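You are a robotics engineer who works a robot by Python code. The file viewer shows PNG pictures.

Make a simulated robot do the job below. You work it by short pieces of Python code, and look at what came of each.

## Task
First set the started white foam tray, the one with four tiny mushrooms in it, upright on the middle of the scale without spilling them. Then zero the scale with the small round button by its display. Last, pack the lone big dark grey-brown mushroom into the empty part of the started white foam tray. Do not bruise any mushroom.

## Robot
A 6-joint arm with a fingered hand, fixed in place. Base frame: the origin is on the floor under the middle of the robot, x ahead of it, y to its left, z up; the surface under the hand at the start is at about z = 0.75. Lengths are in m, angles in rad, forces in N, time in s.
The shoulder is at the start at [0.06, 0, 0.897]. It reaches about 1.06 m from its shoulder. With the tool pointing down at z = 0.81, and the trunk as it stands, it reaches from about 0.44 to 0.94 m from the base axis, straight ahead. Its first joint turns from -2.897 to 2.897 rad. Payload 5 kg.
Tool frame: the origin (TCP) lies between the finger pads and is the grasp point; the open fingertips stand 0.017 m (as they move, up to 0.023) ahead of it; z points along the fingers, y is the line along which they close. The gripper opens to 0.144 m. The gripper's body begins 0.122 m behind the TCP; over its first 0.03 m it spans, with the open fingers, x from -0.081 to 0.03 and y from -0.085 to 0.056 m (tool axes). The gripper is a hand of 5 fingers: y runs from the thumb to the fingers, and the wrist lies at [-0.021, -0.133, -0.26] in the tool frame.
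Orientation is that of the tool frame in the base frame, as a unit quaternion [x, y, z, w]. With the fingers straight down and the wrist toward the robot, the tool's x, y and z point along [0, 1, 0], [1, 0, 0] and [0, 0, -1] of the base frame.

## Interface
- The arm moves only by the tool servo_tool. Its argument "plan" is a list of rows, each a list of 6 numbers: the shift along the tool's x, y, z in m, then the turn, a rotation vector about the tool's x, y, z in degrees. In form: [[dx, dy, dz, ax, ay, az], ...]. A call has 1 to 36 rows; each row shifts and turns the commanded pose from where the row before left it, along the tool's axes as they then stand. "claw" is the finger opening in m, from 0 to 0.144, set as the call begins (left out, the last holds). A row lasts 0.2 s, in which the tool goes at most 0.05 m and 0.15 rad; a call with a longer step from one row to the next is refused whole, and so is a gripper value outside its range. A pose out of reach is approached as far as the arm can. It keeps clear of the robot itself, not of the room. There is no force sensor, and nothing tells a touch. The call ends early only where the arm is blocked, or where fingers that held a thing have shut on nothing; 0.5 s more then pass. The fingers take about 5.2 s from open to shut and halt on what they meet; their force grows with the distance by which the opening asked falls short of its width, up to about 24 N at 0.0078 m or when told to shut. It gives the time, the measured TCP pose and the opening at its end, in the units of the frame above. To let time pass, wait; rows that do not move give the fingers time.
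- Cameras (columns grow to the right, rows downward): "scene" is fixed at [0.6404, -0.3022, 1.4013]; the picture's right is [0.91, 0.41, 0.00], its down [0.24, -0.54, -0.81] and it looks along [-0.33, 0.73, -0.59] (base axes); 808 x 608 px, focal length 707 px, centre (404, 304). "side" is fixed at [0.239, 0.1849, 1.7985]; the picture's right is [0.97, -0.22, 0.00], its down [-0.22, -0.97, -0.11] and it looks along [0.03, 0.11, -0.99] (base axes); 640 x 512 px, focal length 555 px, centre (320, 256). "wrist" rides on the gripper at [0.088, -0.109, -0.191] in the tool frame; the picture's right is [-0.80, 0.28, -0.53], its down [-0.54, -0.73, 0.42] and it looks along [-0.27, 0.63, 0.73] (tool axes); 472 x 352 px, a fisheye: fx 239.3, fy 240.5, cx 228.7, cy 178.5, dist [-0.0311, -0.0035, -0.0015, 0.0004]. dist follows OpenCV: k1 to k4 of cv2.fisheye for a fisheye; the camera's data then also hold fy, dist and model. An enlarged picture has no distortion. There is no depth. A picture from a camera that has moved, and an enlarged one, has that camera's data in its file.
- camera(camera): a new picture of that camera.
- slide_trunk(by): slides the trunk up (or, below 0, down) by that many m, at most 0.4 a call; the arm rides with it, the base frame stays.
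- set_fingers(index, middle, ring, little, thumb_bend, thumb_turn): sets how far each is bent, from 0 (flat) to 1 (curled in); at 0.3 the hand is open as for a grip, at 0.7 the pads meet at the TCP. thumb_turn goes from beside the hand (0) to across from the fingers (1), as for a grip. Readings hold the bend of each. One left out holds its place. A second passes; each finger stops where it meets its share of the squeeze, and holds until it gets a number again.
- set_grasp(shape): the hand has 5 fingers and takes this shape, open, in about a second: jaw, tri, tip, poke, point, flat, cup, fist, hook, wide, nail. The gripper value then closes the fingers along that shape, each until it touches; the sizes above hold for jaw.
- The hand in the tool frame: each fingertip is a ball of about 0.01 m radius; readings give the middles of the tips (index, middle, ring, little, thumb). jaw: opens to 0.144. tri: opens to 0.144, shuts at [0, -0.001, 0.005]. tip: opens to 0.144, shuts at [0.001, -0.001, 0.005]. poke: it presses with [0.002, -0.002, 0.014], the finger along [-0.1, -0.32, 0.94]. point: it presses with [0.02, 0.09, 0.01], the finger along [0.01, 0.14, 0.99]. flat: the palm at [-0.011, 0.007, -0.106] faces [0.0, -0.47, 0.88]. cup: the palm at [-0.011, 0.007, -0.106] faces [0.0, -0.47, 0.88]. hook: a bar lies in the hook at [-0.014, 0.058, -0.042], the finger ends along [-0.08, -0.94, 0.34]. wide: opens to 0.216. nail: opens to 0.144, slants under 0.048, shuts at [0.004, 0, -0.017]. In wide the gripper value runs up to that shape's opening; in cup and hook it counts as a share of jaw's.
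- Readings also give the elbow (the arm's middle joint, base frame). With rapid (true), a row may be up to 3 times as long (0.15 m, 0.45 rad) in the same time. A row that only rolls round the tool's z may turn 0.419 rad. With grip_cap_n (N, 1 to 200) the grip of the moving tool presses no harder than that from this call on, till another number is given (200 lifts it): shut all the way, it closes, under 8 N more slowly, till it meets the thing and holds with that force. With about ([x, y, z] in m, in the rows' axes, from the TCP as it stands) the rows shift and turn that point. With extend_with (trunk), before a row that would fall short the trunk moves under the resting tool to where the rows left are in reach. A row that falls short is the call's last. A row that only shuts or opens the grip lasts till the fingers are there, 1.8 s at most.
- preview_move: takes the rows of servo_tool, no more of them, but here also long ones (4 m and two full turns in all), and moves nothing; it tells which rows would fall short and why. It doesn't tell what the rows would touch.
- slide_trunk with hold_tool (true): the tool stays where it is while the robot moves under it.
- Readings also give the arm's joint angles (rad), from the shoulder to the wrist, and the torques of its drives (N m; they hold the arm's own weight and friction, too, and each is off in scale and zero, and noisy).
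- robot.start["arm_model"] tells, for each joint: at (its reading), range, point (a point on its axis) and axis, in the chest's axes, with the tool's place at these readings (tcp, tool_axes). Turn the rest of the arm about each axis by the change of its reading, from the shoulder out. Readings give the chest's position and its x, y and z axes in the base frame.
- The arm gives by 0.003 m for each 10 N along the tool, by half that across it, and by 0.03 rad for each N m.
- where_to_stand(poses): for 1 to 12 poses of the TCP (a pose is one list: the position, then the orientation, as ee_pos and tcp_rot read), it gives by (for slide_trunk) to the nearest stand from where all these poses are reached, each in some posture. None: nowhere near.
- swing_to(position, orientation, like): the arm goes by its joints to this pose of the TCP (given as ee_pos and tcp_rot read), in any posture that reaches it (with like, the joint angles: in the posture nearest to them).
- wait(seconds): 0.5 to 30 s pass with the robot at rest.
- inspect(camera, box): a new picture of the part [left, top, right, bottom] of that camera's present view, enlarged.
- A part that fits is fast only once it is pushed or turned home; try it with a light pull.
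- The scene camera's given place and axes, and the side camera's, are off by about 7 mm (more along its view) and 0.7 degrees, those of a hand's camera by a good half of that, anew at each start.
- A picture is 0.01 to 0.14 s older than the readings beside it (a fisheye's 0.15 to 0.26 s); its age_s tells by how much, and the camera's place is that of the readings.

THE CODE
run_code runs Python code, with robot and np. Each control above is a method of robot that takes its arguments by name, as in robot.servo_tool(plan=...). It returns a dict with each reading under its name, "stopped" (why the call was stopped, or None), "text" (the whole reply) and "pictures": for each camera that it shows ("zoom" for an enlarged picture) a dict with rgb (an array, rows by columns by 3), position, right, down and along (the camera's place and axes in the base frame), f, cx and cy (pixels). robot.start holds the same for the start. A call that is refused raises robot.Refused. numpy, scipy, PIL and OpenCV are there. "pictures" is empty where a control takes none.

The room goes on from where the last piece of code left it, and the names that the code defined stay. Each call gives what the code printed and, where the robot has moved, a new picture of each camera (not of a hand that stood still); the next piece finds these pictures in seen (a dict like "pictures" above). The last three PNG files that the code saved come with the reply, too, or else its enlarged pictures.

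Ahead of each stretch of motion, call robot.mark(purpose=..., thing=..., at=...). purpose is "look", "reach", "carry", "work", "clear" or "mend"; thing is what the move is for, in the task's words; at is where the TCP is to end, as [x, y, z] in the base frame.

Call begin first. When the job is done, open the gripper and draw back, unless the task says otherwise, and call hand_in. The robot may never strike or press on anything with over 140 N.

Request:
begin()

```text
The code runs in /workdir/runs/start0.
clock: 0.0
ee_pos: [0.5323, 0.3205, 1.0217]
tcp_rot: [0.706, 0.708, -0.001, 0.0]
opening: 0.1435
shape: jaw
bend: [0.3, 0.3, 0.3, 0.3, 0.3, 0.97]
fingertips: [[0.0092, 0.0809, 0.0049], [-0.0159, 0.0815, 0.0051], [-0.0381, 0.0831, 0.0006], [-0.0613, 0.0807, -0.0257], [0.0001, -0.0835, 0.0036]]
joint angles: [-0.721, 0.003, 0.0, 1.583, -0.82, 1.281, 0.483]
joint torques: [-0.46, -21.63, -0.38, -15.97, -1.63, -2.18, 0.19]
elbow: [0.0907, 0.0245, 1.2518]
trunk travel left (down, up): [-0.306, 0.284]
chest position: [-0.0003, 0.0013, 0.8974]
chest axes: [[1.0, 0.0004, -0.0006], [-0.0004, 1.0, -0.0012], [0.0006, 0.0012, 1.0]]
at 0 s; pictures: scene, wrist, side
```

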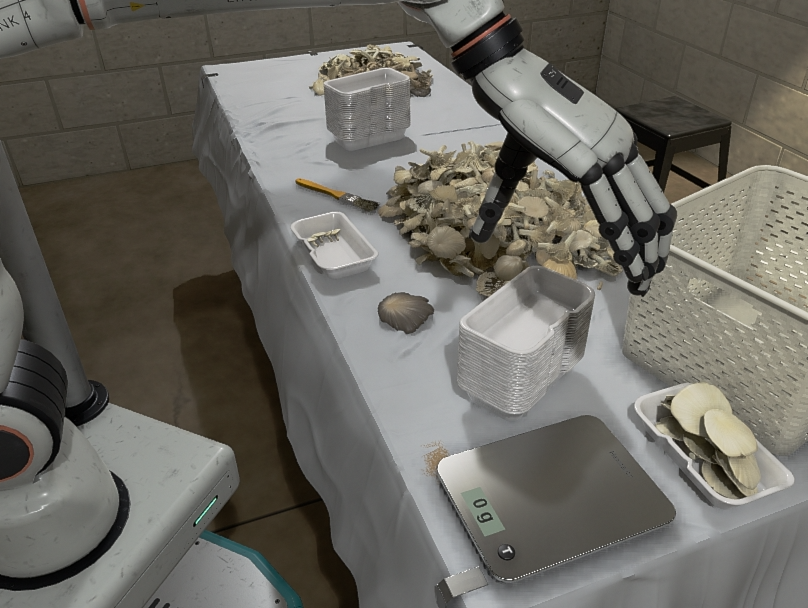

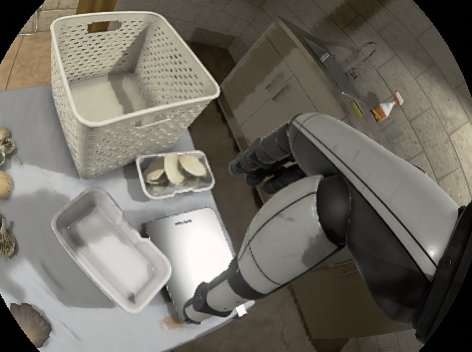

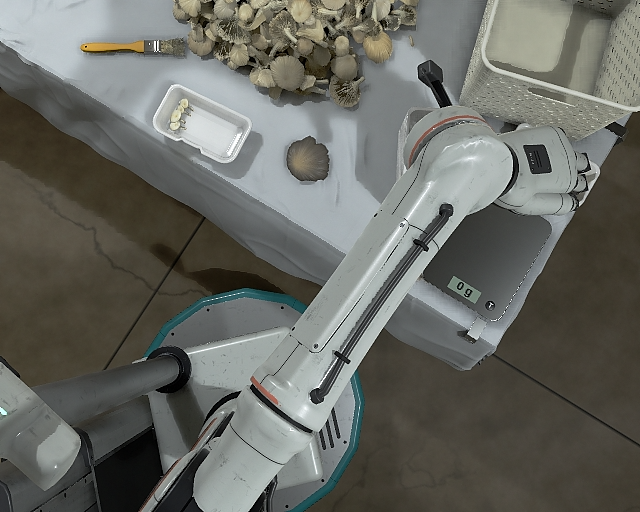

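```python
print(robot.start.keys())
print(robot.start['arm_model'])
for k,v in robot.start['pictures'].items():
    print(k,{a:(b if a!='rgb' else b.shape) for a,b in v.items()})
z1=robot.inspect(camera='scene',box=[270,190,410,295])
z2=robot.inspect(camera='side',box=[140,70,265,170])
z3=robot.inspect(camera='scene',box=[420,400,690,600])
```

```text
dict_keys(['stopped', 'text', 'clock', 'ee_pos', 'tcp_rot', 'opening', 'shape', 'bend', 'fingertips', 'joint angles', 'joint torques', 'elbow', 'trunk travel left (down, up)', 'chest position', 'chest axes', 'pictures', 'arm_model'])
{'at': [-0.721, 0.00384, 0.0, 1.58214, -0.82083, 1.28107, 0.48293], 'range': [[-2.86234, 2.86234], [-1.46608, 2.05949], [0.0, 0.0], [0.03491, 2.56563], [-2.86234, 2.86234], [-2.86234, 2.86234], [-3.00197, 3.00197]], 'point': [[0.0596, -0.0008, -0.1714], [0.0595, -0.001, 0.0003], [0.0597, -0.0009, 0.1064], [0.0897, 0.0253, 0.3539], [0.1887, 0.1123, 0.3912], [0.3983, 0.2964, 0.3873], [0.4404, 0.2965, 0.3314]], 'axis': [[0.0006, 0.0012, -1.0], [-0.6601, 0.7512, 0.0005], [0.0, 0.0, 0.0], [-0.6601, 0.7512, 0.0005], [0.7511, 0.6601, -0.014], [-0.0208, 0.7679, -0.6403], [0.6019, 0.0018, -0.7986]], 'slides': [False, False, False, False, False, False, False], 'tcp': [0.5316, 0.3183, 0.1272], 'tool_axes': [[-0.0009, 1.0, 0.0016], [1.0, 0.0009, 0.0001], [0.0001, 0.0016, -1.0]]}
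scene {'position': array([ 0.6404, -0.3022,  1.4013]), 'right': array([0.911 , 0.4125, 0.    ]), 'down': array([ 0.2447, -0.5404, -0.8051]), 'along': array([-0.3321,  0.7334, -0.5932]), 'f': 706.7, 'cx': 404.0, 'cy': 304.0, 'age_s': 0.048, 'rgb': (608, 808, 3)}
wrist {'position': array([0.4241, 0.4091, 1.2153]), 'right': array([ 0.2856, -0.7957,  0.5342]), 'down': array([-0.7248, -0.544 , -0.4228]), 'along': array([ 0.627 , -0.2664, -0.7321]), 'f': 239.3, 'cx': 228.7, 'cy': 178.5, 'fy': 240.5, 'dist': array([-0.0311, -0.0035, -0.0015,  0.0004]), 'model': 'fisheye', 'age_s': 0.174, 'rgb': (352, 472, 3)}
side {'position': array([0.239 , 0.1849, 1.7985]), 'right': array([ 0.9745, -0.2243,  0.    ]), 'down': array([-0.2229, -0.9683, -0.1131]), 'along': array([ 0.0254,  0.1102, -0.9936]), 'f': 555.2, 'cx': 320.0, 'cy': 256.0, 'age_s': 0.028, 'rgb': (512, 640, 3)}
at 0 s; pictures: 002_zoom.png, 003_zoom.png, 004_zoom.png
```

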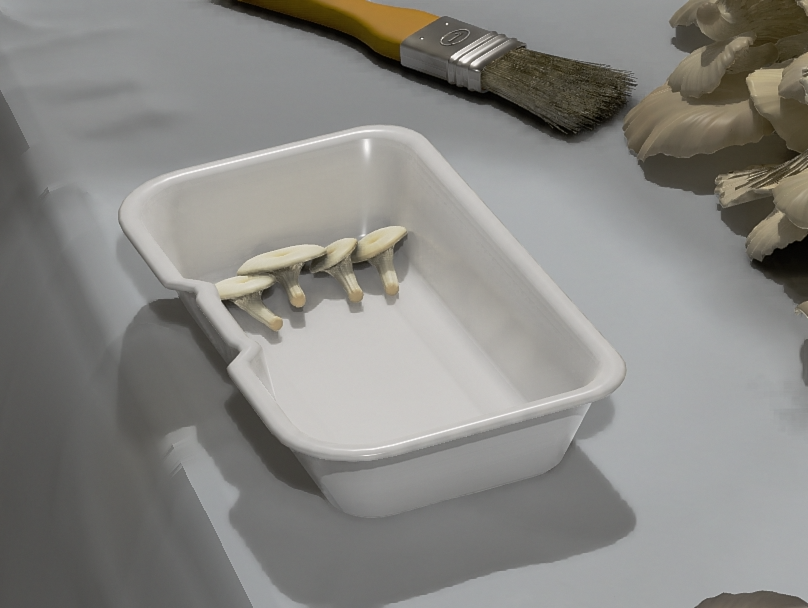

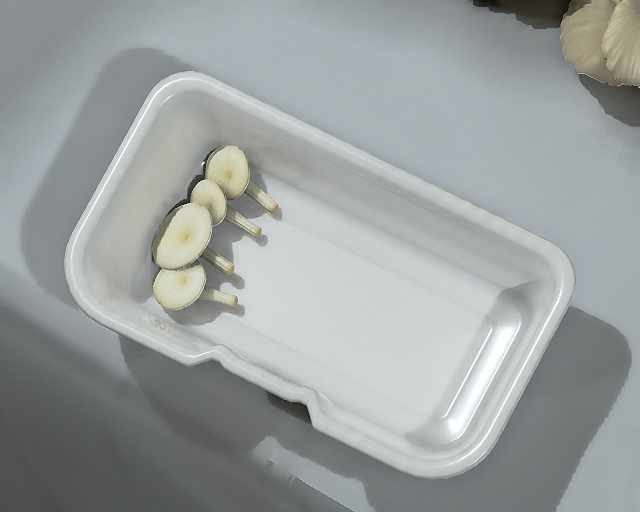

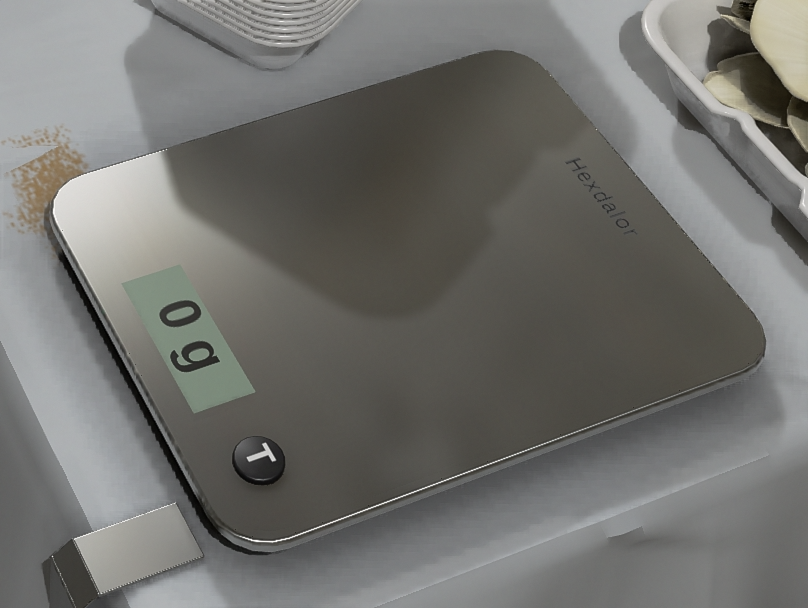

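```python
import cv2
from PIL import Image, ImageDraw
from scipy.spatial.transform import Rotation as Rot
def info(p): return {a:(b if a!='rgb' else b.shape) for a,b in p.items()}
for z in (z1,z2,z3): print(z['pictures'].keys(), info(z['pictures']['zoom']))
Z1,Z2,Z3=[z['pictures']['zoom'] for z in (z1,z2,z3)]
S0=robot.start['pictures']
def ray(p,u,v):
    if p.get('model')=='fisheye':
        K=np.array([[p['f'],0,p['cx']],[0,p['fy'],p['cy']],[0,0,1.]])
        x,y=cv2.fisheye.undistortPoints(np.array([[[u,v]]],float),K,np.array(p['dist'],float))[0,0]
    else:
        x=(u-p['cx'])/p['f']; y=(v-p['cy'])/p.get('fy',p['f'])
    d=x*np.array(p['right'])+y*np.array(p['down'])+np.array(p['along'])
    return np.array(p['position']),d/np.linalg.norm(d)
def onz(p,u,v,z):
    o,d=ray(p,u,v); return o+d*(z-o[2])/d[2]
def tri(*obs):
    A=np.zeros((3,3));b=np.zeros(3);rs=[ray(*o) for o in obs]
    for o,d in rs:
        M=np.eye(3)-np.outer(d,d);A+=M;b+=M@o
    X=np.linalg.solve(A,b)
    return X,[round(float(np.linalg.norm(np.cross(X-o,d))),4) for o,d in rs]
def proj(p,X):
    X=np.atleast_2d(X)-np.array(p['position'])
    c=np.stack([X@p['right'],X@p['down'],X@p['along']],1)
    if p.get('model')=='fisheye':
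        r=np.hypot(c[:,0],c[:,1]);th=np.arctan2(r,c[:,2]);k=p['dist']
        td=th*(1+k[0]*th**2+k[1]*th**4+k[2]*th**6+k[3]*th**8)
        return np.stack([p['cx']+p['f']*td*c[:,0]/r,p['cy']+p['fy']*td*c[:,1]/r],1)
    return np.stack([p['cx']+p['f']*c[:,0]/c[:,2],p['cy']+p.get('fy',p['f'])*c[:,1]/c[:,2]],1)
np.set_printoptions(precision=4,suppress=True)
Z4=robot.inspect(camera='scene',box=[340,265,475,365])['pictures']['zoom']
Z5=robot.inspect(camera='side',box=[255,115,362,200])['pictures']['zoom']
Z6=robot.inspect(camera='side',box=[400,200,600,360])['pictures']['zoom']
```

```text
dict_keys(['zoom']) {'position': array([ 0.6404, -0.3022,  1.4013]), 'right': array([0.911 , 0.4125, 0.    ]), 'down': array([ 0.2447, -0.5404, -0.8051]), 'along': array([-0.3321,  0.7334, -0.5932]), 'f': 4078.8, 'cx': 773.4, 'cy': 658.9, 'age_s': 0.048, 'rgb': (608, 808, 3)}
dict_keys(['zoom']) {'position': array([0.239 , 0.1849, 1.7985]), 'right': array([ 0.9745, -0.2243,  0.    ]), 'down': array([-0.2229, -0.9683, -0.1131]), 'along': array([ 0.0254,  0.1102, -0.9936]), 'f': 2842.6, 'cx': 921.6, 'cy': 952.3, 'age_s': 0.028, 'rgb': (512, 640, 3)}
dict_keys(['zoom']) {'position': array([ 0.6404, -0.3022,  1.4013]), 'right': array([0.911 , 0.4125, 0.    ]), 'down': array([ 0.2447, -0.5404, -0.8051]), 'along': array([-0.3321,  0.7334, -0.5932]), 'f': 2114.9, 'cx': -47.9, 'cy': -282.5, 'age_s': 0.048, 'rgb': (608, 808, 3)}
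at 0 s; pictures: 005_zoom.png, 006_zoom.png, 007_zoom.png
```

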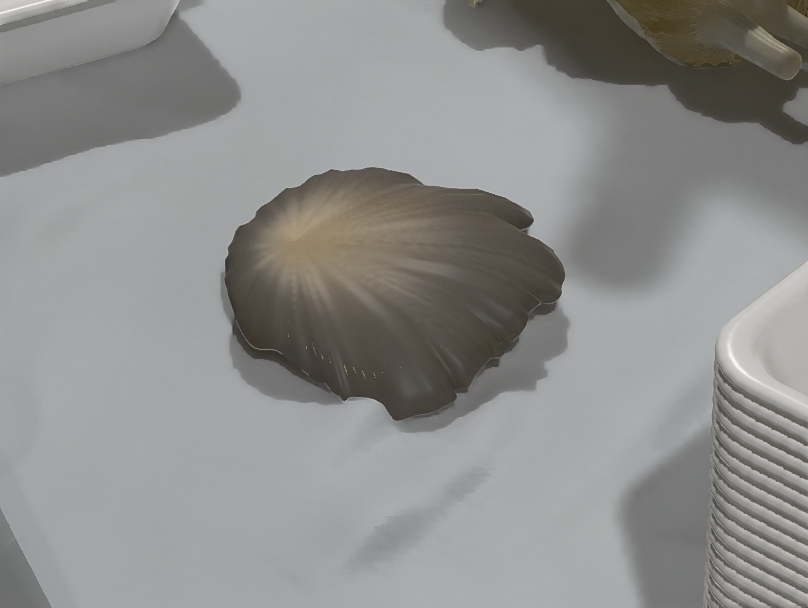

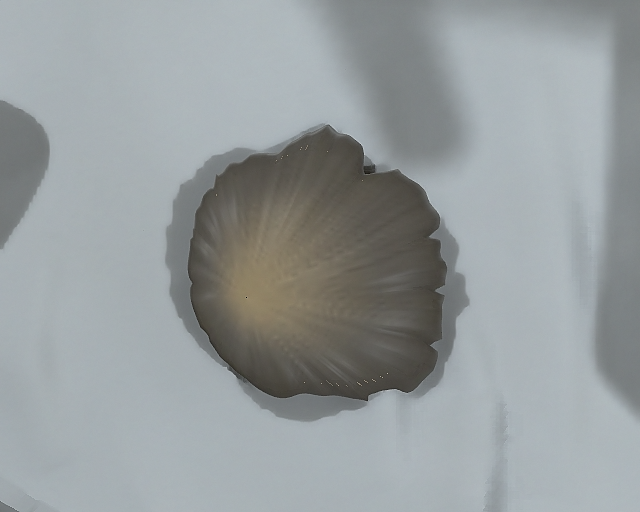

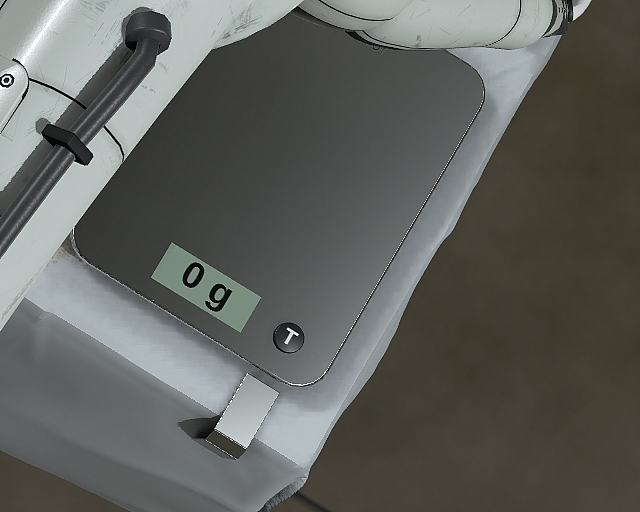

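```python
pairs={
'button':((Z3,259,456),(Z6,290,337)),
'disp1':((Z3,122,283),(Z6,151,277)),
'disp2':((Z3,179,265),(Z6,172,242)),
'disp3':((Z3,255,391),(Z6,261,297)),
'disp4':((Z3,195,413),(Z6,241,333)),
'clip1':((Z3,176,503),(Z6,247,373)),
'clip2':((Z3,203,556),(Z6,279,393)),
'clip3':((Z3,100,593),(Z6,247,447)),
'clip4':((Z3,75,539),(Z6,215,428)),
'stem1':((Z1,277,326),(Z2,236,300)),
'stem2':((Z1,298,302),(Z2,231,269)),
'stem3':((Z1,357,297),(Z2,259,232)),
'stem4':((Z1,392,290),(Z2,275,208)),
'mcen':((Z4,294,240),(Z5,246,297)),
'mnotch':((Z4,524,231),(Z5,364,175)),
'mtip':((Z4,395,419),(Z5,409,393)),
'mn2':((Z4,455,392),(Z5,431,346)),
'dent1':((Z1,229,370),(Z2,313,426)),
'dent2':((Z1,166,287),(Z2,190,365)),
'wall_edge':((S0['scene'],295,181),(S0['side'],81,47)),
}
P={}
for k,v in pairs.items():
    X,e=tri(*v);P[k]=X;print(k,X,e)
ZW=robot.inspect(camera='wrist',box=[120,190,280,340])['pictures']['zoom']
print(info(ZW))
ZW2=robot.inspect(camera='wrist',box=[0,270,100,352])['pictures']['zoom']
ZH=robot.inspect(camera='scene',box=[420,60,740,300])['pictures']['zoom']
```

```text
button [0.5555 0.1393 0.7614] [0.0014, 0.0014]
disp1 [0.4858 0.1912 0.759 ] [0.0012, 0.0012]
disp2 [0.5027 0.2082 0.759 ] [0.0009, 0.0009]
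disp3 [0.5457 0.1656 0.7593] [0.0015, 0.0015]
disp4 [0.5291 0.148  0.7593] [0.0016, 0.0016]
clip1 [0.5318 0.1237 0.7403] [0.0016, 0.0016]
clip2 [0.5471 0.1081 0.7406] [0.0016, 0.0016]
clip3 [0.5203 0.0815 0.74  ] [0.0011, 0.0011]
clip4 [0.505  0.0966 0.74  ] [0.0013, 0.0013]
stem1 [0.065  0.6049 0.7443] [0.0017, 0.0017]
stem2 [0.066  0.6164 0.7467] [0.0017, 0.0017]
stem3 [0.0791 0.6294 0.7446] [0.0015, 0.0015]
stem4 [0.087  0.6373 0.7447] [0.0015, 0.0015]
mcen [0.2603 0.4831 0.7583] [0.0005, 0.0005]
mnotch [0.3082 0.5168 0.7525] [0.0014, 0.0014]
mtip [0.3055 0.4447 0.7425] [0.0001, 0.0001]
mn2 [0.3159 0.4577 0.745 ] [0.0, 0.0]
dent1 [0.0881 0.5404 0.7715] [0.0013, 0.0013]
dent2 [0.0477 0.5734 0.7712] [0.0018, 0.0018]
wall_edge [-0.1102  0.8187  0.7385] [0.0045, 0.0045]
{'position': array([0.4241, 0.4091, 1.2153]), 'right': array([ 0.2856, -0.7957,  0.5342]), 'down': array([-0.7248, -0.544 , -0.4228]), 'along': array([ 0.627 , -0.2664, -0.7321]), 'f': 537.5, 'cx': 329.2, 'cy': -20.7, 'age_s': 0.174, 'rgb': (472, 472, 3)}
at 0 s; pictures: 008_zoom.png, 009_zoom.png, 010_zoom.png
```

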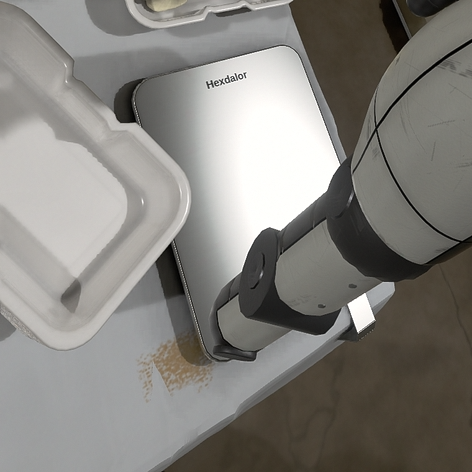

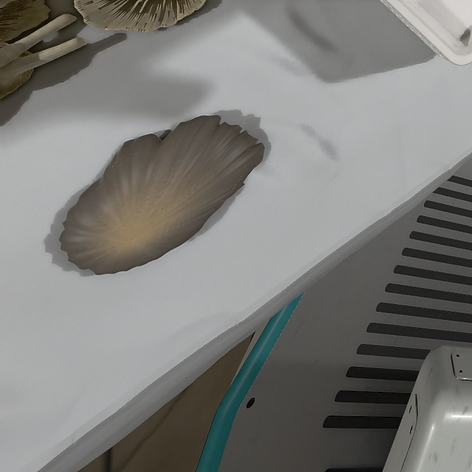

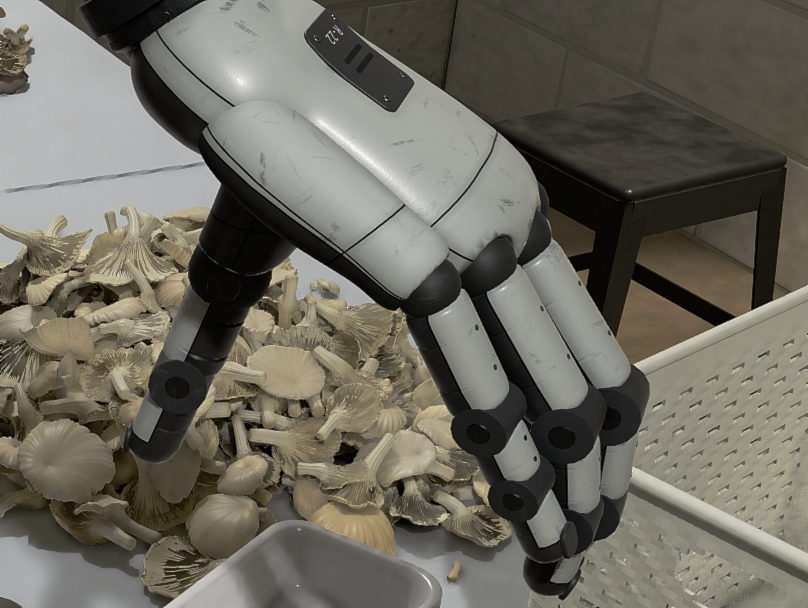

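```python
def pose(r): return np.array(r['ee_pos']),Rot.from_quat(r['tcp_rot'])
def tips(r):
    p,R=pose(r); return p+R.apply(np.array(r['fingertips']))
def overlay(p,pts,name,rad=None,scale=1,lines=()):
    im=Image.fromarray(p['rgb']).convert('RGB')
    if scale!=1: im=im.resize((im.width*scale,im.height*scale),Image.BICUBIC)
    d=ImageDraw.Draw(im)
    for X in pts:
        u,v=(proj(p,X)[0]+0.0)*scale
        r=2 if rad is None else rad*p['f']/((np.array(X)-p['position'])@p['along'])*scale
        d.ellipse([u-r,v-r,u+r,v+r],outline='red')
    for L in lines:
        uv=proj(p,L)*scale
        d.line([tuple(a) for a in uv],fill='lime')
    im.save(name)
T0=tips(robot.start);print(T0)
overlay(ZH,T0,'a.png',0.01)
overlay(S0['wrist'],T0,'b.png',0.01,2)
ZH2=robot.inspect(camera='side',box=[480,110,620,230])['pictures']['zoom']
overlay(ZH2,T0,'c.png',0.01)
```

```text
[[0.6132 0.3299 1.0167]
 [0.6138 0.3048 1.0165]
 [0.6155 0.2826 1.021 ]
 [0.6132 0.2595 1.0474]
 [0.4488 0.3204 1.0182]]
at 0 s; pictures: a.png, b.png, c.png
```

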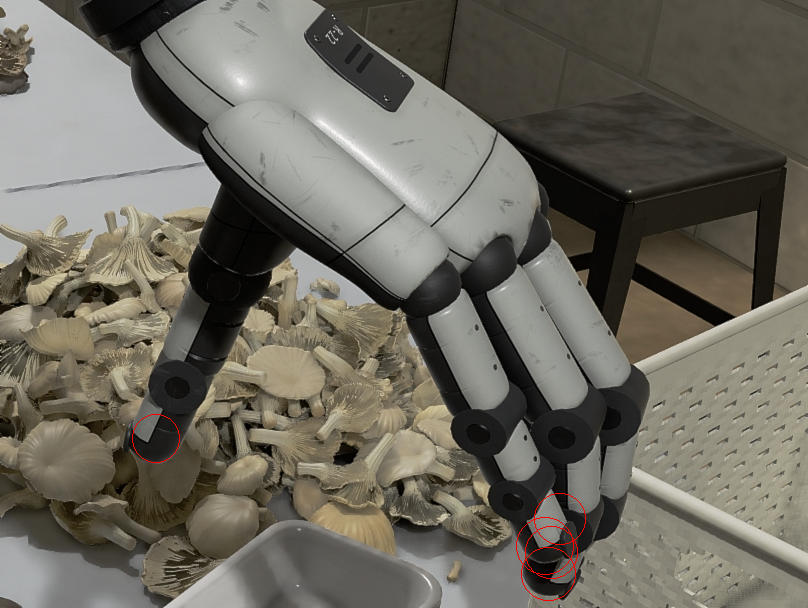

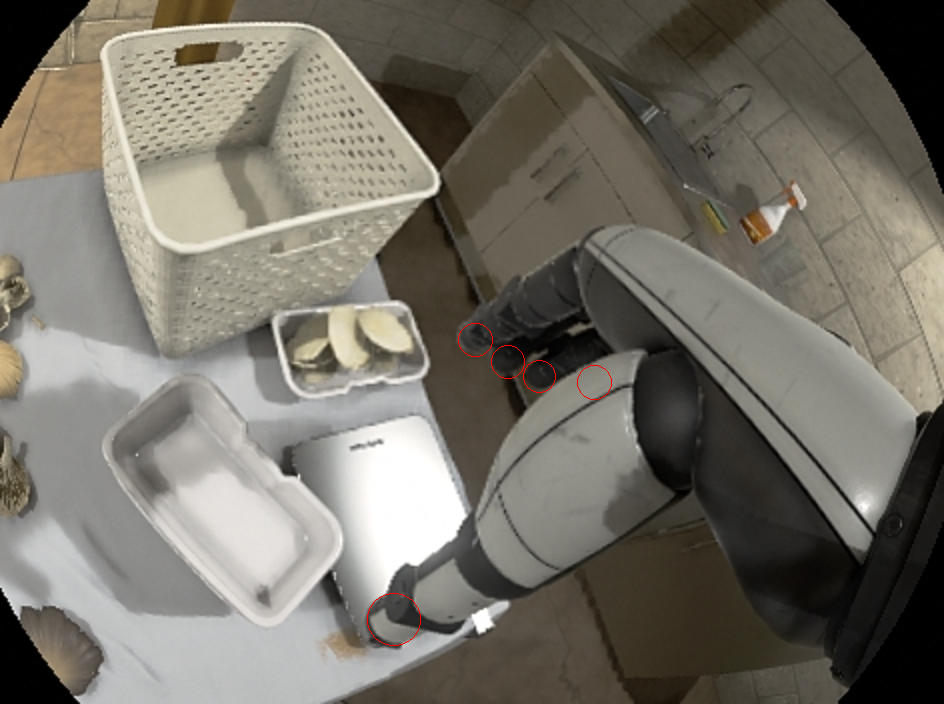

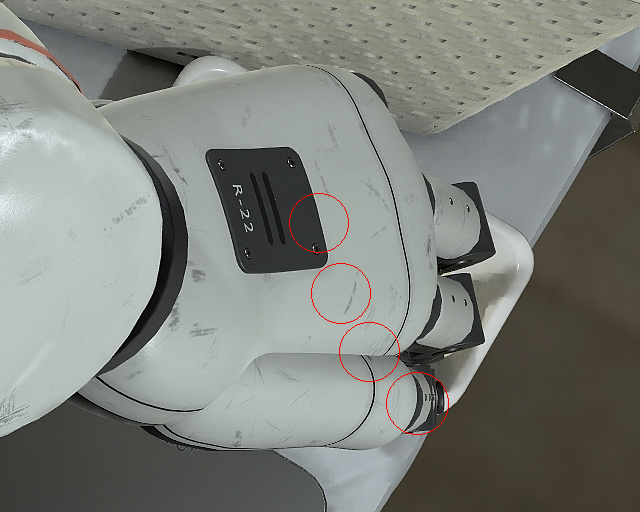

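```python
for nm,(u,v) in dict(t1=(205,74),t2=(555,243),r1=(573,297),r2=(490,455),b1=(425,477),b2=(85,313),l1=(68,243),l2=(150,93)).items():
    print(nm,onz(Z2,u,v,0.772))
print('scene')
for nm,(u,v) in dict(t1=(428,141),t2=(620,357),r1=(595,402),r2=(365,462),b1=(280,445),b2=(121,228),l1=(150,180),l2=(365,126)).items():
    print(nm,onz(Z1,u,v,0.772))
print('scale')
for u,v in [(75,177),(480,52),(545,68),(760,325),(745,372),(285,540),(205,510),(52,218)]:
    print(onz(Z3,u,v,0.759))
print('mush')
for u,v in [(328,125),(363,150),(400,171),(438,215),(446,270),(441,335),(409,393),(368,400),(280,397),(220,355),(190,290),(192,230),(217,177),(270,155)]:
    print(onz(Z5,u,v,0.75))
Z7=robot.inspect(camera='scene',box=[430,250,630,420])['pictures']['zoom']
ZW3=robot.inspect(camera='wrist',box=[40,175,190,325])['pictures']['zoom']
ZW4=robot.inspect(camera='wrist',box=[120,130,240,240])['pictures']['zoom']
```

```text
t1 [0.0769 0.6838 0.772 ]
t2 [0.1915 0.5897 0.772 ]
r1 [0.1937 0.5678 0.772 ]
r2 [0.1509 0.5155 0.772 ]
b1 [0.1257 0.5127 0.772 ]
b2 [0.015  0.6026 0.772 ]
l1 [0.014  0.6306 0.772 ]
l2 [0.0553 0.6811 0.772 ]
scene
t1 [0.076 0.681 0.772]
t2 [0.187  0.5916 0.772 ]
r1 [0.1911 0.5671 0.772 ]
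r2 [0.1464 0.5131 0.772 ]
b1 [0.1206 0.5108 0.772 ]
b2 [0.0167 0.5951 0.772 ]
l1 [0.0093 0.6238 0.772 ]
l2 [0.0533 0.6813 0.772 ]
scale
[0.4514 0.2329 0.759 ]
[0.5816 0.3672 0.759 ]
[0.6084 0.3691 0.759 ]
[0.7076 0.271  0.759 ]
[0.7053 0.2474 0.759 ]
[0.5741 0.1146 0.759 ]
[0.546  0.1143 0.759 ]
[0.451 0.21  0.759]
mush
[0.2995 0.5358 0.75  ]
[0.3087 0.525  0.75  ]
[0.3189 0.5155 0.75  ]
[0.3276 0.4984 0.75  ]
[0.326  0.4799 0.75  ]
[0.3195 0.4593 0.75  ]
[0.3051 0.4429 0.75  ]
[0.2917 0.4436 0.75  ]
[0.2642 0.4509 0.75  ]
[0.2484 0.4688 0.75  ]
[0.2437 0.492  0.75  ]
[0.2486 0.5114 0.75  ]
[0.2604 0.5269 0.75  ]
[0.2788 0.5302 0.75  ]
at 0 s; pictures: 012_zoom.png, 013_zoom.png, 014_zoom.png
```

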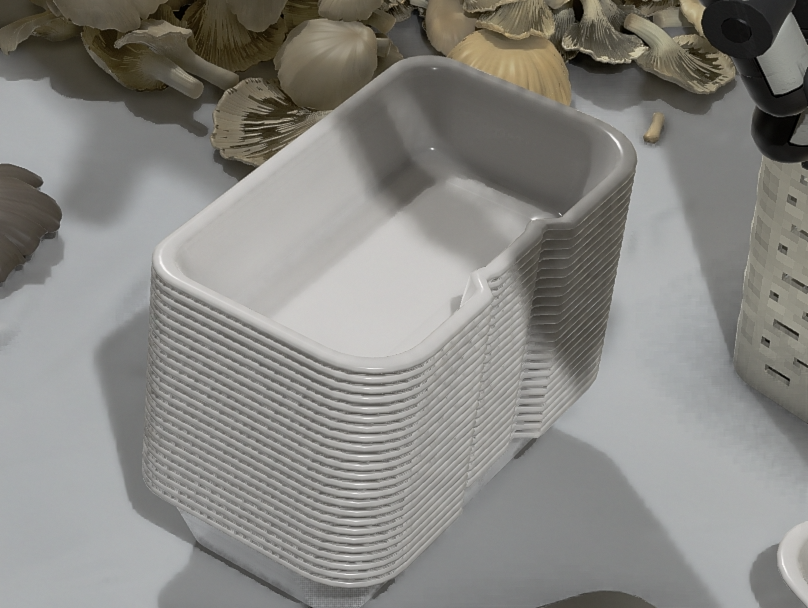

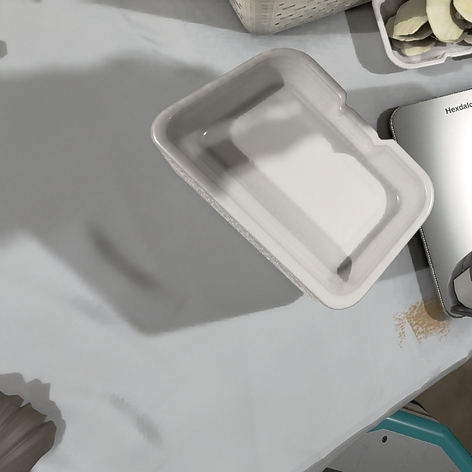

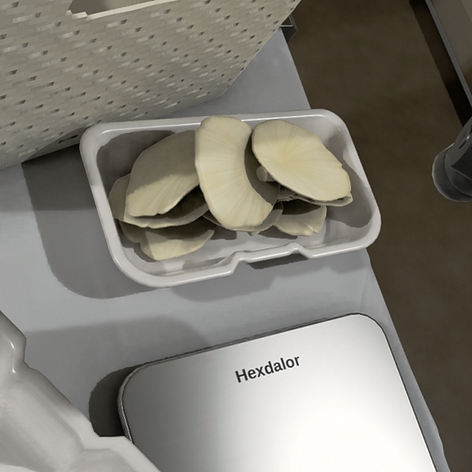

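```python
print('H',tri((Z3,573,163),(ZW4,240,377)))
print('r',tri((Z3,631,234),(ZW4,297,361)))
print('clip3',tri((Z3,100,593),(Z6,247,447),(ZW,375,319)))
print('clip4',tri((Z3,75,539),(Z6,215,428),(ZW,358,331)))
print('mcen',tri((Z4,294,240),(Z5,246,297),(ZW2,126,240)))
print('mnotch',tri((Z4,524,231),(Z5,364,175),(ZW2,161,140)))
print('dentA',tri((Z7,487,287),(ZW3,380,141)))
print('dentB',tri((Z7,545,223),(ZW3,344,104)))
for u,v in [(152,130),(280,48),(433,190),(340,309)]:
    print(onz(ZW3,u,v,0.87))
for u,v in [(425,56),(635,150),(375,372),(153,260)]:
    print(onz(Z7,u,v,0.87))
print('stem piece',tri((Z7,655,130),(S0['side'],412,41),(S0['wrist'],19,161)))
print('basket corner', tri((S0['side'],485,66),(S0['wrist'],84,123)))
for u,v in [(485,66),(485,20),(639,108)]: print(onz(S0['side'],u,v,0.98))
for u,v in [(85,130),(335,113),(380,235),(130,283)]: print(onz(ZW4,u,v,0.772))
```

```text
H (array([0.6282, 0.3151, 0.7646]), [0.0014, 0.0014])
r (array([0.6552, 0.2886, 0.7642]), [0.0017, 0.0017])
clip3 (array([0.5196, 0.079 , 0.7466]), [0.0027, 0.0031, 0.0027])
clip4 (array([0.5046, 0.0941, 0.7465]), [0.0027, 0.0033, 0.0026])
mcen (array([0.2587, 0.4839, 0.7587]), [0.0014, 0.002, 0.0032])
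mnotch (array([0.3068, 0.5165, 0.7536]), [0.0028, 0.0008, 0.0029])
dentA (array([0.5286, 0.3762, 0.8726]), [0.0011, 0.0011])
dentB (array([0.5391, 0.4153, 0.876 ]), [0.0003, 0.0003])
[0.4693 0.5024 0.87  ]
[0.5556 0.4793 0.87  ]
[0.5133 0.318  0.87  ]
[0.4206 0.3418 0.87  ]
[0.4708 0.5096 0.87  ]
[0.5573 0.4807 0.87  ]
[0.5074 0.3221 0.87  ]
[0.4211 0.3477 0.87  ]
stem piece (array([0.542 , 0.6832, 0.7455]), [0.0008, 0.0014, 0.0015])
basket corner (array([0.5789, 0.5169, 0.9667]), [0.0053, 0.0053])
[0.5744 0.5063 0.98  ]
[0.5937 0.5789 0.98  ]
[0.7867 0.3883 0.98  ]
[0.7061 0.4612 0.772 ]
[0.8272 0.3401 0.772 ]
[0.7598 0.2745 0.772 ]
[0.6387 0.3938 0.772 ]
at 0 s; pictures: none, as the robot has not moved
```

```python
from scipy.spatial.transform import Slerp
from scipy.interpolate import PchipInterpolator, BSpline
def Rdown(a_deg):
    a=np.radians(a_deg); y=np.array([np.cos(a),np.sin(a),0]); z=np.array([0,0,-1.]); x=np.cross(y,z)
    return Rot.from_matrix(np.stack([x,y,z],1))
cmd=[np.array(robot.start['ee_pos']),Rot.from_quat(robot.start['tcp_rot'])]
def curve(ctrl):
    ctrl=np.array(ctrl,float);n=len(ctrl);k=min(2,n-1)
    t=np.r_[np.zeros(k),np.linspace(0,1,n-k+1),np.ones(k)]
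    pts=BSpline(t,ctrl,k)(np.linspace(0,1,600))
    s=np.r_[0,np.cumsum(np.linalg.norm(np.diff(pts,axis=0),axis=1))]
    return pts,s
def profile(n,ra=3,rb=3):
    i=np.arange(n)
    w=np.minimum(1,np.minimum((i+1)/(ra+1),(n-i)/(rb+1)))
    return np.cumsum(w)/w.sum()
def path(ctrl,R1,step=0.04,astep=0.12,ra=3,rb=3,rot_span=(0,1),start=None):
    p0,R0=start or cmd
    pts,s=curve([p0]+list(ctrl));L=s[-1]
    ang=(R0.inv()*R1).magnitude()
    sl=Slerp([0,1],Rot.concatenate([R0,R1]))
    for n in range(1,200):
        f=profile(n,ra,rb)
        g=np.clip((f-rot_span[0])/(rot_span[1]-rot_span[0]),0,1)
        if np.max(np.diff(np.r_[0,f]))*L<=step and np.max(np.diff(np.r_[0,g]))*ang<=astep: break
    return [(np.array([np.interp(a*L,s,pts[:,j]) for j in range(3)]),sl(b)) for a,b in zip(f,g)]
def rows(poses,start=None):
    p,R=start or cmd; out=[]
    for q,Q in poses:
        out.append([float(x) for x in np.r_[R.inv().apply(q-p),np.degrees((R.inv()*Q).as_rotvec())]]);p,R=q,Q
    return out
LOG=[]
def show(r):
    p,R=pose(r)
    print('t',r['clock'],'stopped',r['stopped'],'pos',p,'err',p-cmd[0],'roterr deg',np.degrees((R*cmd[1].inv()).as_rotvec()).round(2),'open',r['opening'])
    print(' bend',r['bend'],'tips',r['fingertips']);print(' q',r['joint angles'],'tau',r['joint torques'],'trunk',r['trunk travel left (down, up)'])
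def go(poses,**kw):
    global last
    r=robot.servo_tool(plan=rows(poses),**kw)
    cmd[0],cmd[1]=poses[-1]; last=r; LOG.append(r); show(r); return r
tray_c=np.array([0.102,0.598]); Rg=Rdown(51)
ps=path([[0.25,0.52,1.0],[0.102,0.598,0.94],[0.102,0.598,0.86]],Rg,rot_span=(0,0.85))
print(len(ps))
print(robot.preview_move(plan=rows(ps))['text'])
full=[(np.array([0.102,0.598,0.86]),Rg),(np.array([0.102,0.598,0.775]),Rg),(np.array([0.102,0.598,0.86]),Rg),(np.array([0.35,0.3,0.93]),Rg),(np.array([0.58,0.241,0.9]),Rdown(45)),(np.array([0.58,0.241,0.79]),Rdown(45))]
print(robot.preview_move(plan=rows(full))['text'])
```

```text
18
every row is in reach
fingertips at the last pose, as now bent (base frame): [[0.147, 0.667, 0.856], [0.167, 0.652, 0.855], [0.185, 0.638, 0.861], [0.2, 0.622, 0.887], [0.05, 0.534, 0.858]]
every row is in reach
fingertips at the last pose, as now bent (base frame): [[0.631, 0.304, 0.786], [0.649, 0.287, 0.785], [0.666, 0.271, 0.791], [0.68, 0.253, 0.817], [0.521, 0.182, 0.788]]
at 0 s; pictures: scene, wrist, side
```

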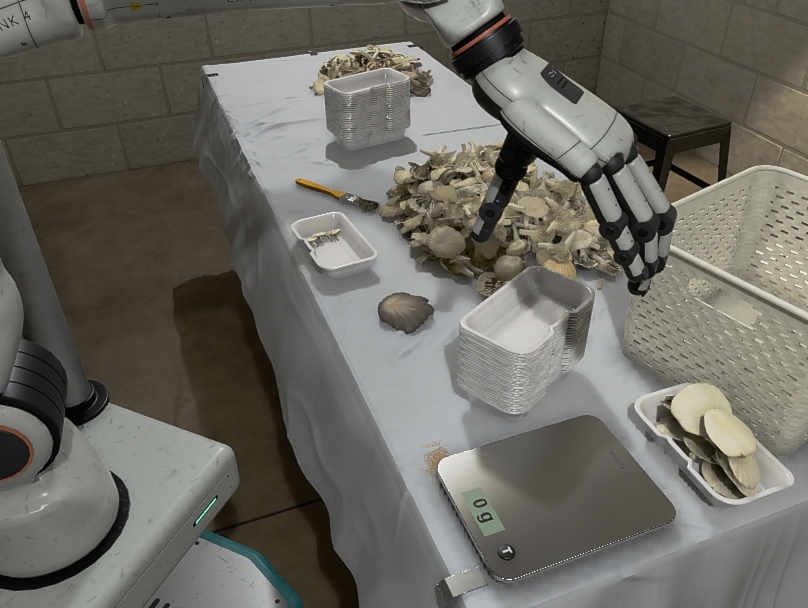

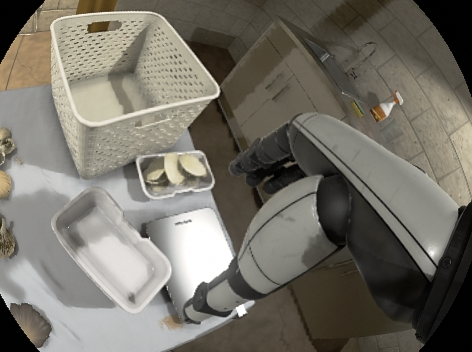

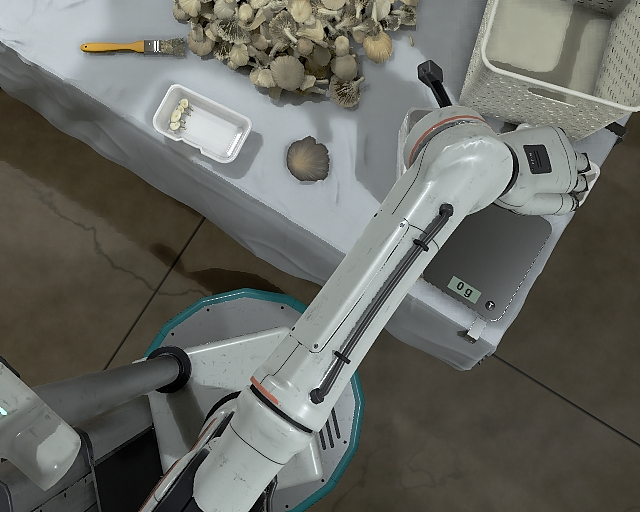

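```python
robot.mark(purpose='reach',thing='started white foam tray',at=[0.102,0.598,0.778])
r=robot.set_grasp(shape='tri'); show(r)
ps=path([[0.27,0.51,1.0],[0.102,0.598,0.94],[0.102,0.598,0.84]],Rg,rot_span=(0,0.85))
r=go(ps,claw=0.132)
print(r['text'], r['pictures'].keys())
```

```text
t 0.9 stopped None pos [0.5325 0.3202 1.022 ] err [ 0.0002 -0.0003  0.0003] roterr deg [-0.08 -0.08 -0.16] open 0.1433
 bend [0.3, 0.3, 0.94, 0.93, 0.31, 0.97] tips [[0.0129, 0.0814, 0.0054], [-0.0132, 0.0817, 0.0066], [-0.0369, -0.0102, -0.0754], [-0.0527, -0.0133, -0.0811], [0.0001, -0.0835, 0.0036]]
 q [-0.721, 0.005, 0.0, 1.58, -0.824, 1.285, 0.482] tau [-0.61, -21.72, -0.63, -15.54, -1.59, -2.18, 0.09] trunk [-0.306, 0.284]
t 5.6 stopped None pos [0.1022 0.5982 0.8415] err [0.0002 0.0002 0.0015] roterr deg [-0.25 -0.03 -0.15] open 0.1351
 bend [0.33, 0.33, 0.95, 0.96, 0.33, 0.98] tips [[0.0122, 0.0733, 0.0068], [-0.0132, 0.0754, 0.0063], [-0.0348, -0.0109, -0.079], [-0.0518, -0.0115, -0.0881], [-0.0002, -0.0778, 0.0039]]
 q [-1.623, 0.15, 0.0, 1.854, -0.871, 0.859, 0.908] tau [-0.43, -24.54, -0.12, -15.55, -1.42, -1.32, 0.01] trunk [-0.306, 0.284]
clock: 5.6
ee_pos: [0.1022, 0.5982, 0.8415]
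tcp_rot: [0.335, 0.942, -0.002, 0.001]
opening: 0.1351
shape: tri
bend: [0.33, 0.33, 0.95, 0.96, 0.33, 0.98]
fingertips: [[0.0122, 0.0733, 0.0068], [-0.0132, 0.0754, 0.0063], [-0.0348, -0.0109, -0.079], [-0.0518, -0.0115, -0.0881], [-0.0002, -0.0778, 0.0039]]
joint angles: [-1.623, 0.15, 0.0, 1.854, -0.871, 0.859, 0.908]
joint torques: [-0.43, -24.54, -0.12, -15.55, -1.42, -1.32, 0.01]
elbow: [0.0537, 0.0934, 1.2419]
joints allow a turn about the tool's z of: [1.92, -0.349]
trunk travel left (down, up): [-0.306, 0.284]
chest position: [0.0002, 0.0018, 0.8966]
chest axes: [[1.0, 0.0, 0.0004], [0.0, 1.0, -0.0018], [-0.0004, 0.0018, 1.0]] dict_keys([])
at 6 s; pictures: scene, wrist, side
```

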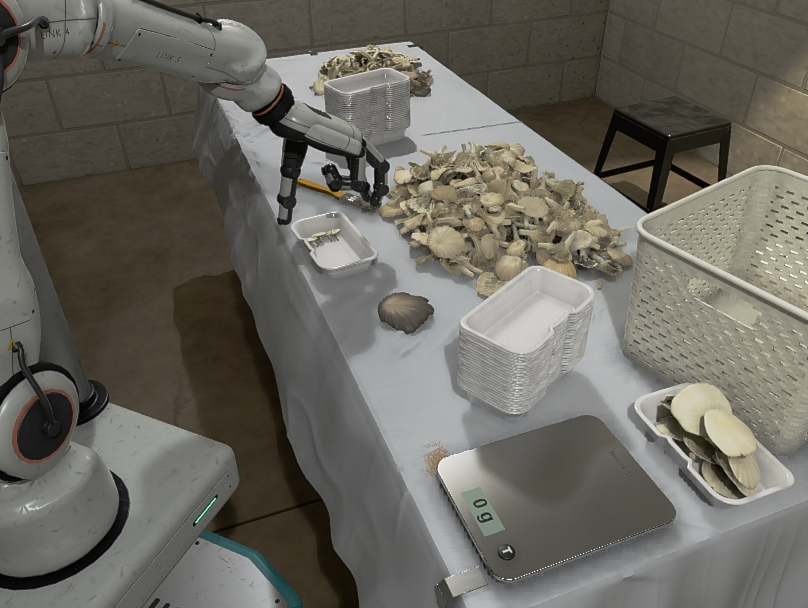

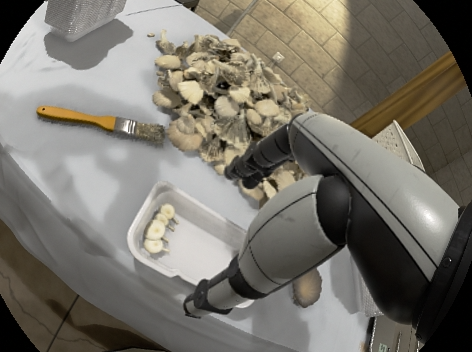

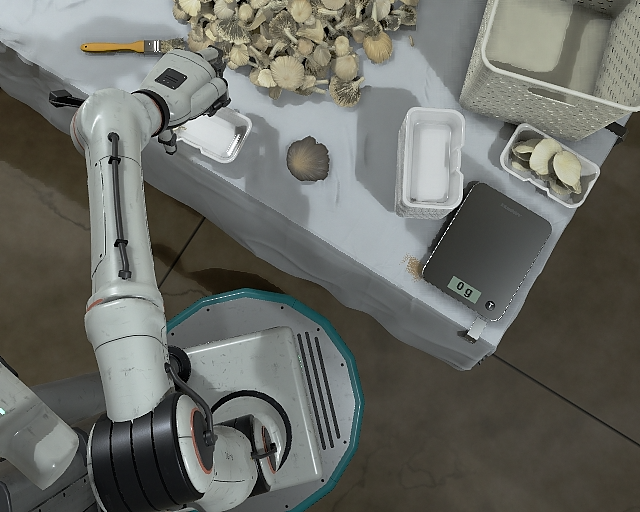

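```python
S1=dict(seen); r1=last
A1=robot.inspect(camera='wrist',box=[110,165,280,335])['pictures']['zoom']
A2=robot.inspect(camera='scene',box=[255,150,415,285])['pictures']['zoom']
A3=robot.inspect(camera='side',box=[130,60,270,172])['pictures']['zoom']
T1=tips(r1);print(T1)
def rrect(c,ang,L,W,r,z,n=6):
    a=np.radians(ang);ex=np.array([np.cos(a),np.sin(a)]);ey=np.array([-np.sin(a),np.cos(a)]);o=[]
    for k,(sx,sy) in enumerate([(1,1),(-1,1),(-1,-1),(1,-1)]):
        for t in np.linspace(k*np.pi/2,(k+1)*np.pi/2,n):
            o.append(np.r_[np.array(c)[:2]+ex*(sx*(L/2-r)+r*np.cos(t))+ey*(sy*(W/2-r)+r*np.sin(t)),z])
    return np.array(o+[o[0]])
rim=rrect(tray_c,-39.3,0.179,0.102,0.016,0.772)
overlay(A1,T1[[0,1,4]],'a.png',0.01,2,[rim]);overlay(A2,T1[[0,1,4]],'b.png',0.01,1,[rim]);overlay(A3,T1[[0,1,4]],'c.png',0.01,1,[rim])
```

```text
[[0.139  0.6627 0.8344]
 [0.16   0.6483 0.835 ]
 [0.1223 0.5681 0.9206]
 [0.1351 0.557  0.9298]
 [0.0532 0.5377 0.8378]]
at 6 s; pictures: a.png, b.png, c.png
```

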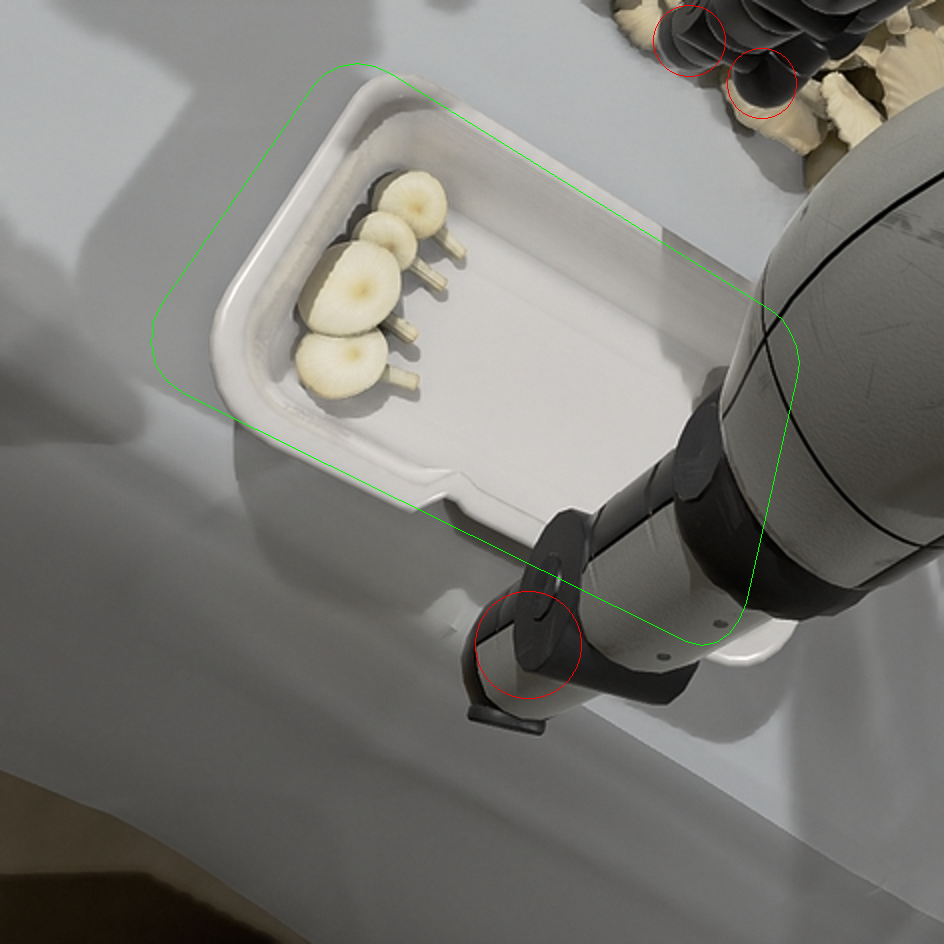

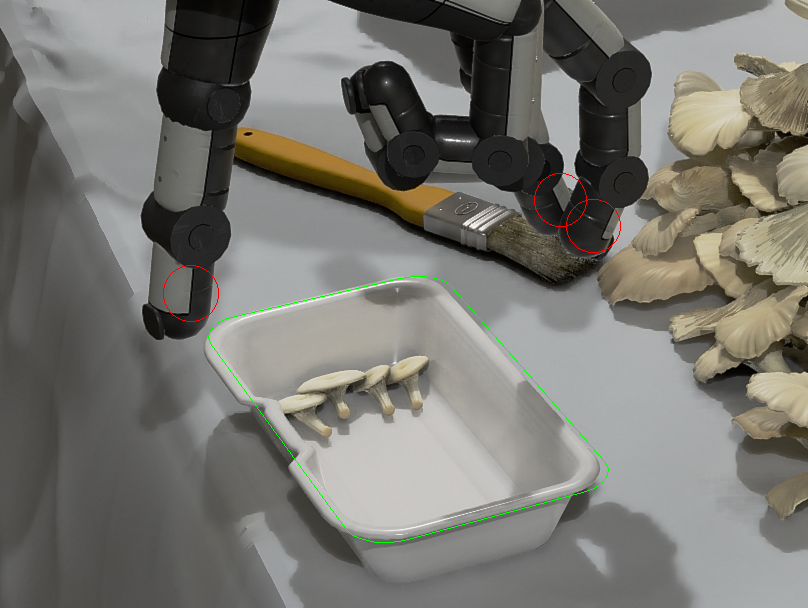

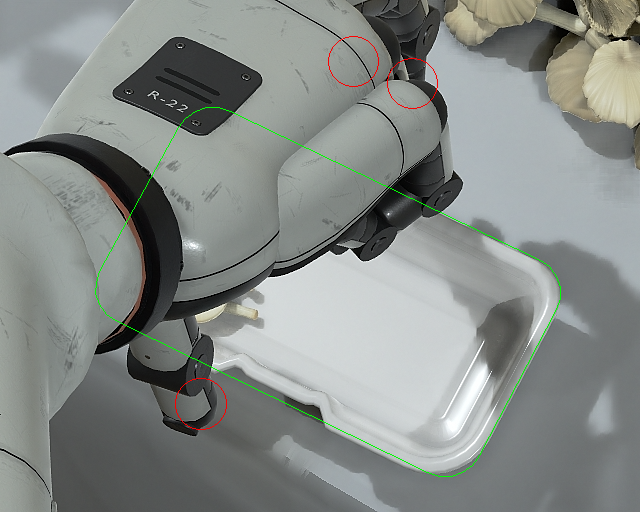

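```python
B1=robot.inspect(camera='scene',box=[260,80,395,181])['pictures']['zoom']
B2=robot.inspect(camera='wrist',box=[25,75,175,190])['pictures']['zoom']
B3=robot.inspect(camera='side',box=[70,0,200,104])['pictures']['zoom']
```

```text
at 6 s; pictures: 024_zoom.png, 025_zoom.png, 026_zoom.png
```

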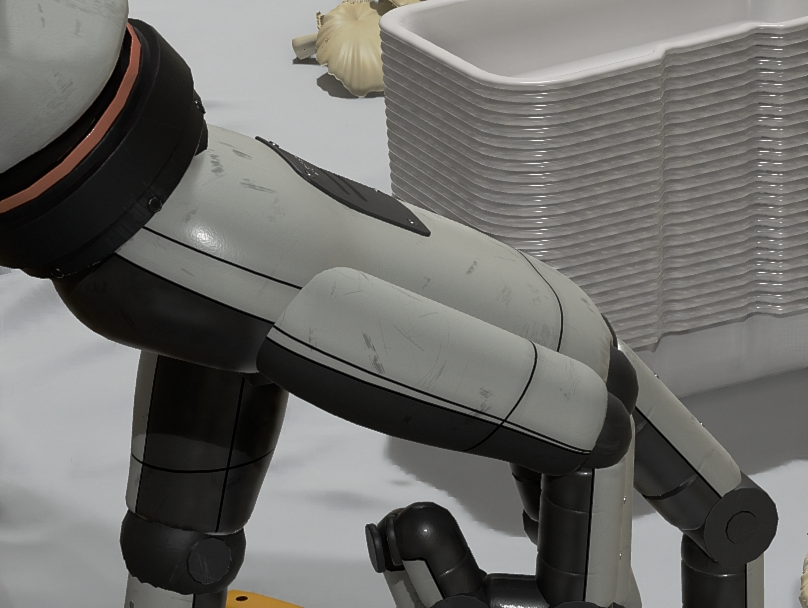

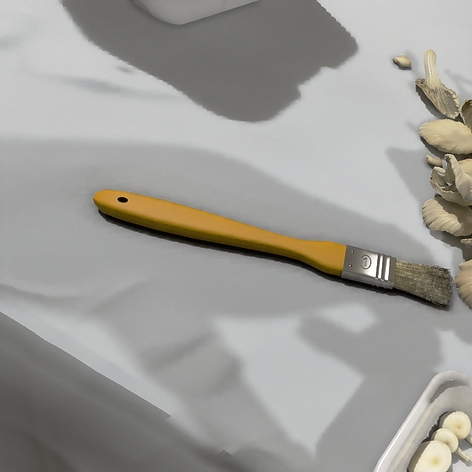

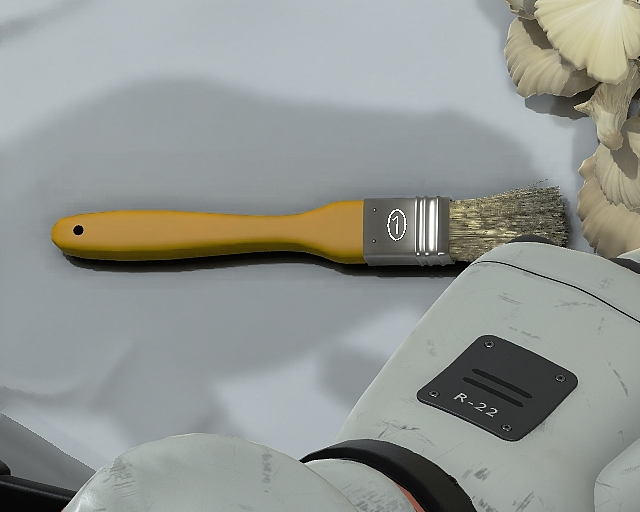

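```python
B4=robot.inspect(camera='side',box=[385,170,605,346])['pictures']['zoom']
B5=robot.inspect(camera='wrist',box=[272,250,342,320])['pictures']['zoom']
Image.fromarray(B4['rgb']).resize((1280,1024),Image.BICUBIC).save('a.png')
Image.fromarray(B5['rgb']).resize((944,944),Image.BICUBIC).save('b.png')
Image.fromarray(ZH['rgb'][0:130,290:430]).resize((140*6,130*6),Image.BICUBIC).save('c.png')
```

```text
at 6 s; pictures: a.png, b.png, c.png
```

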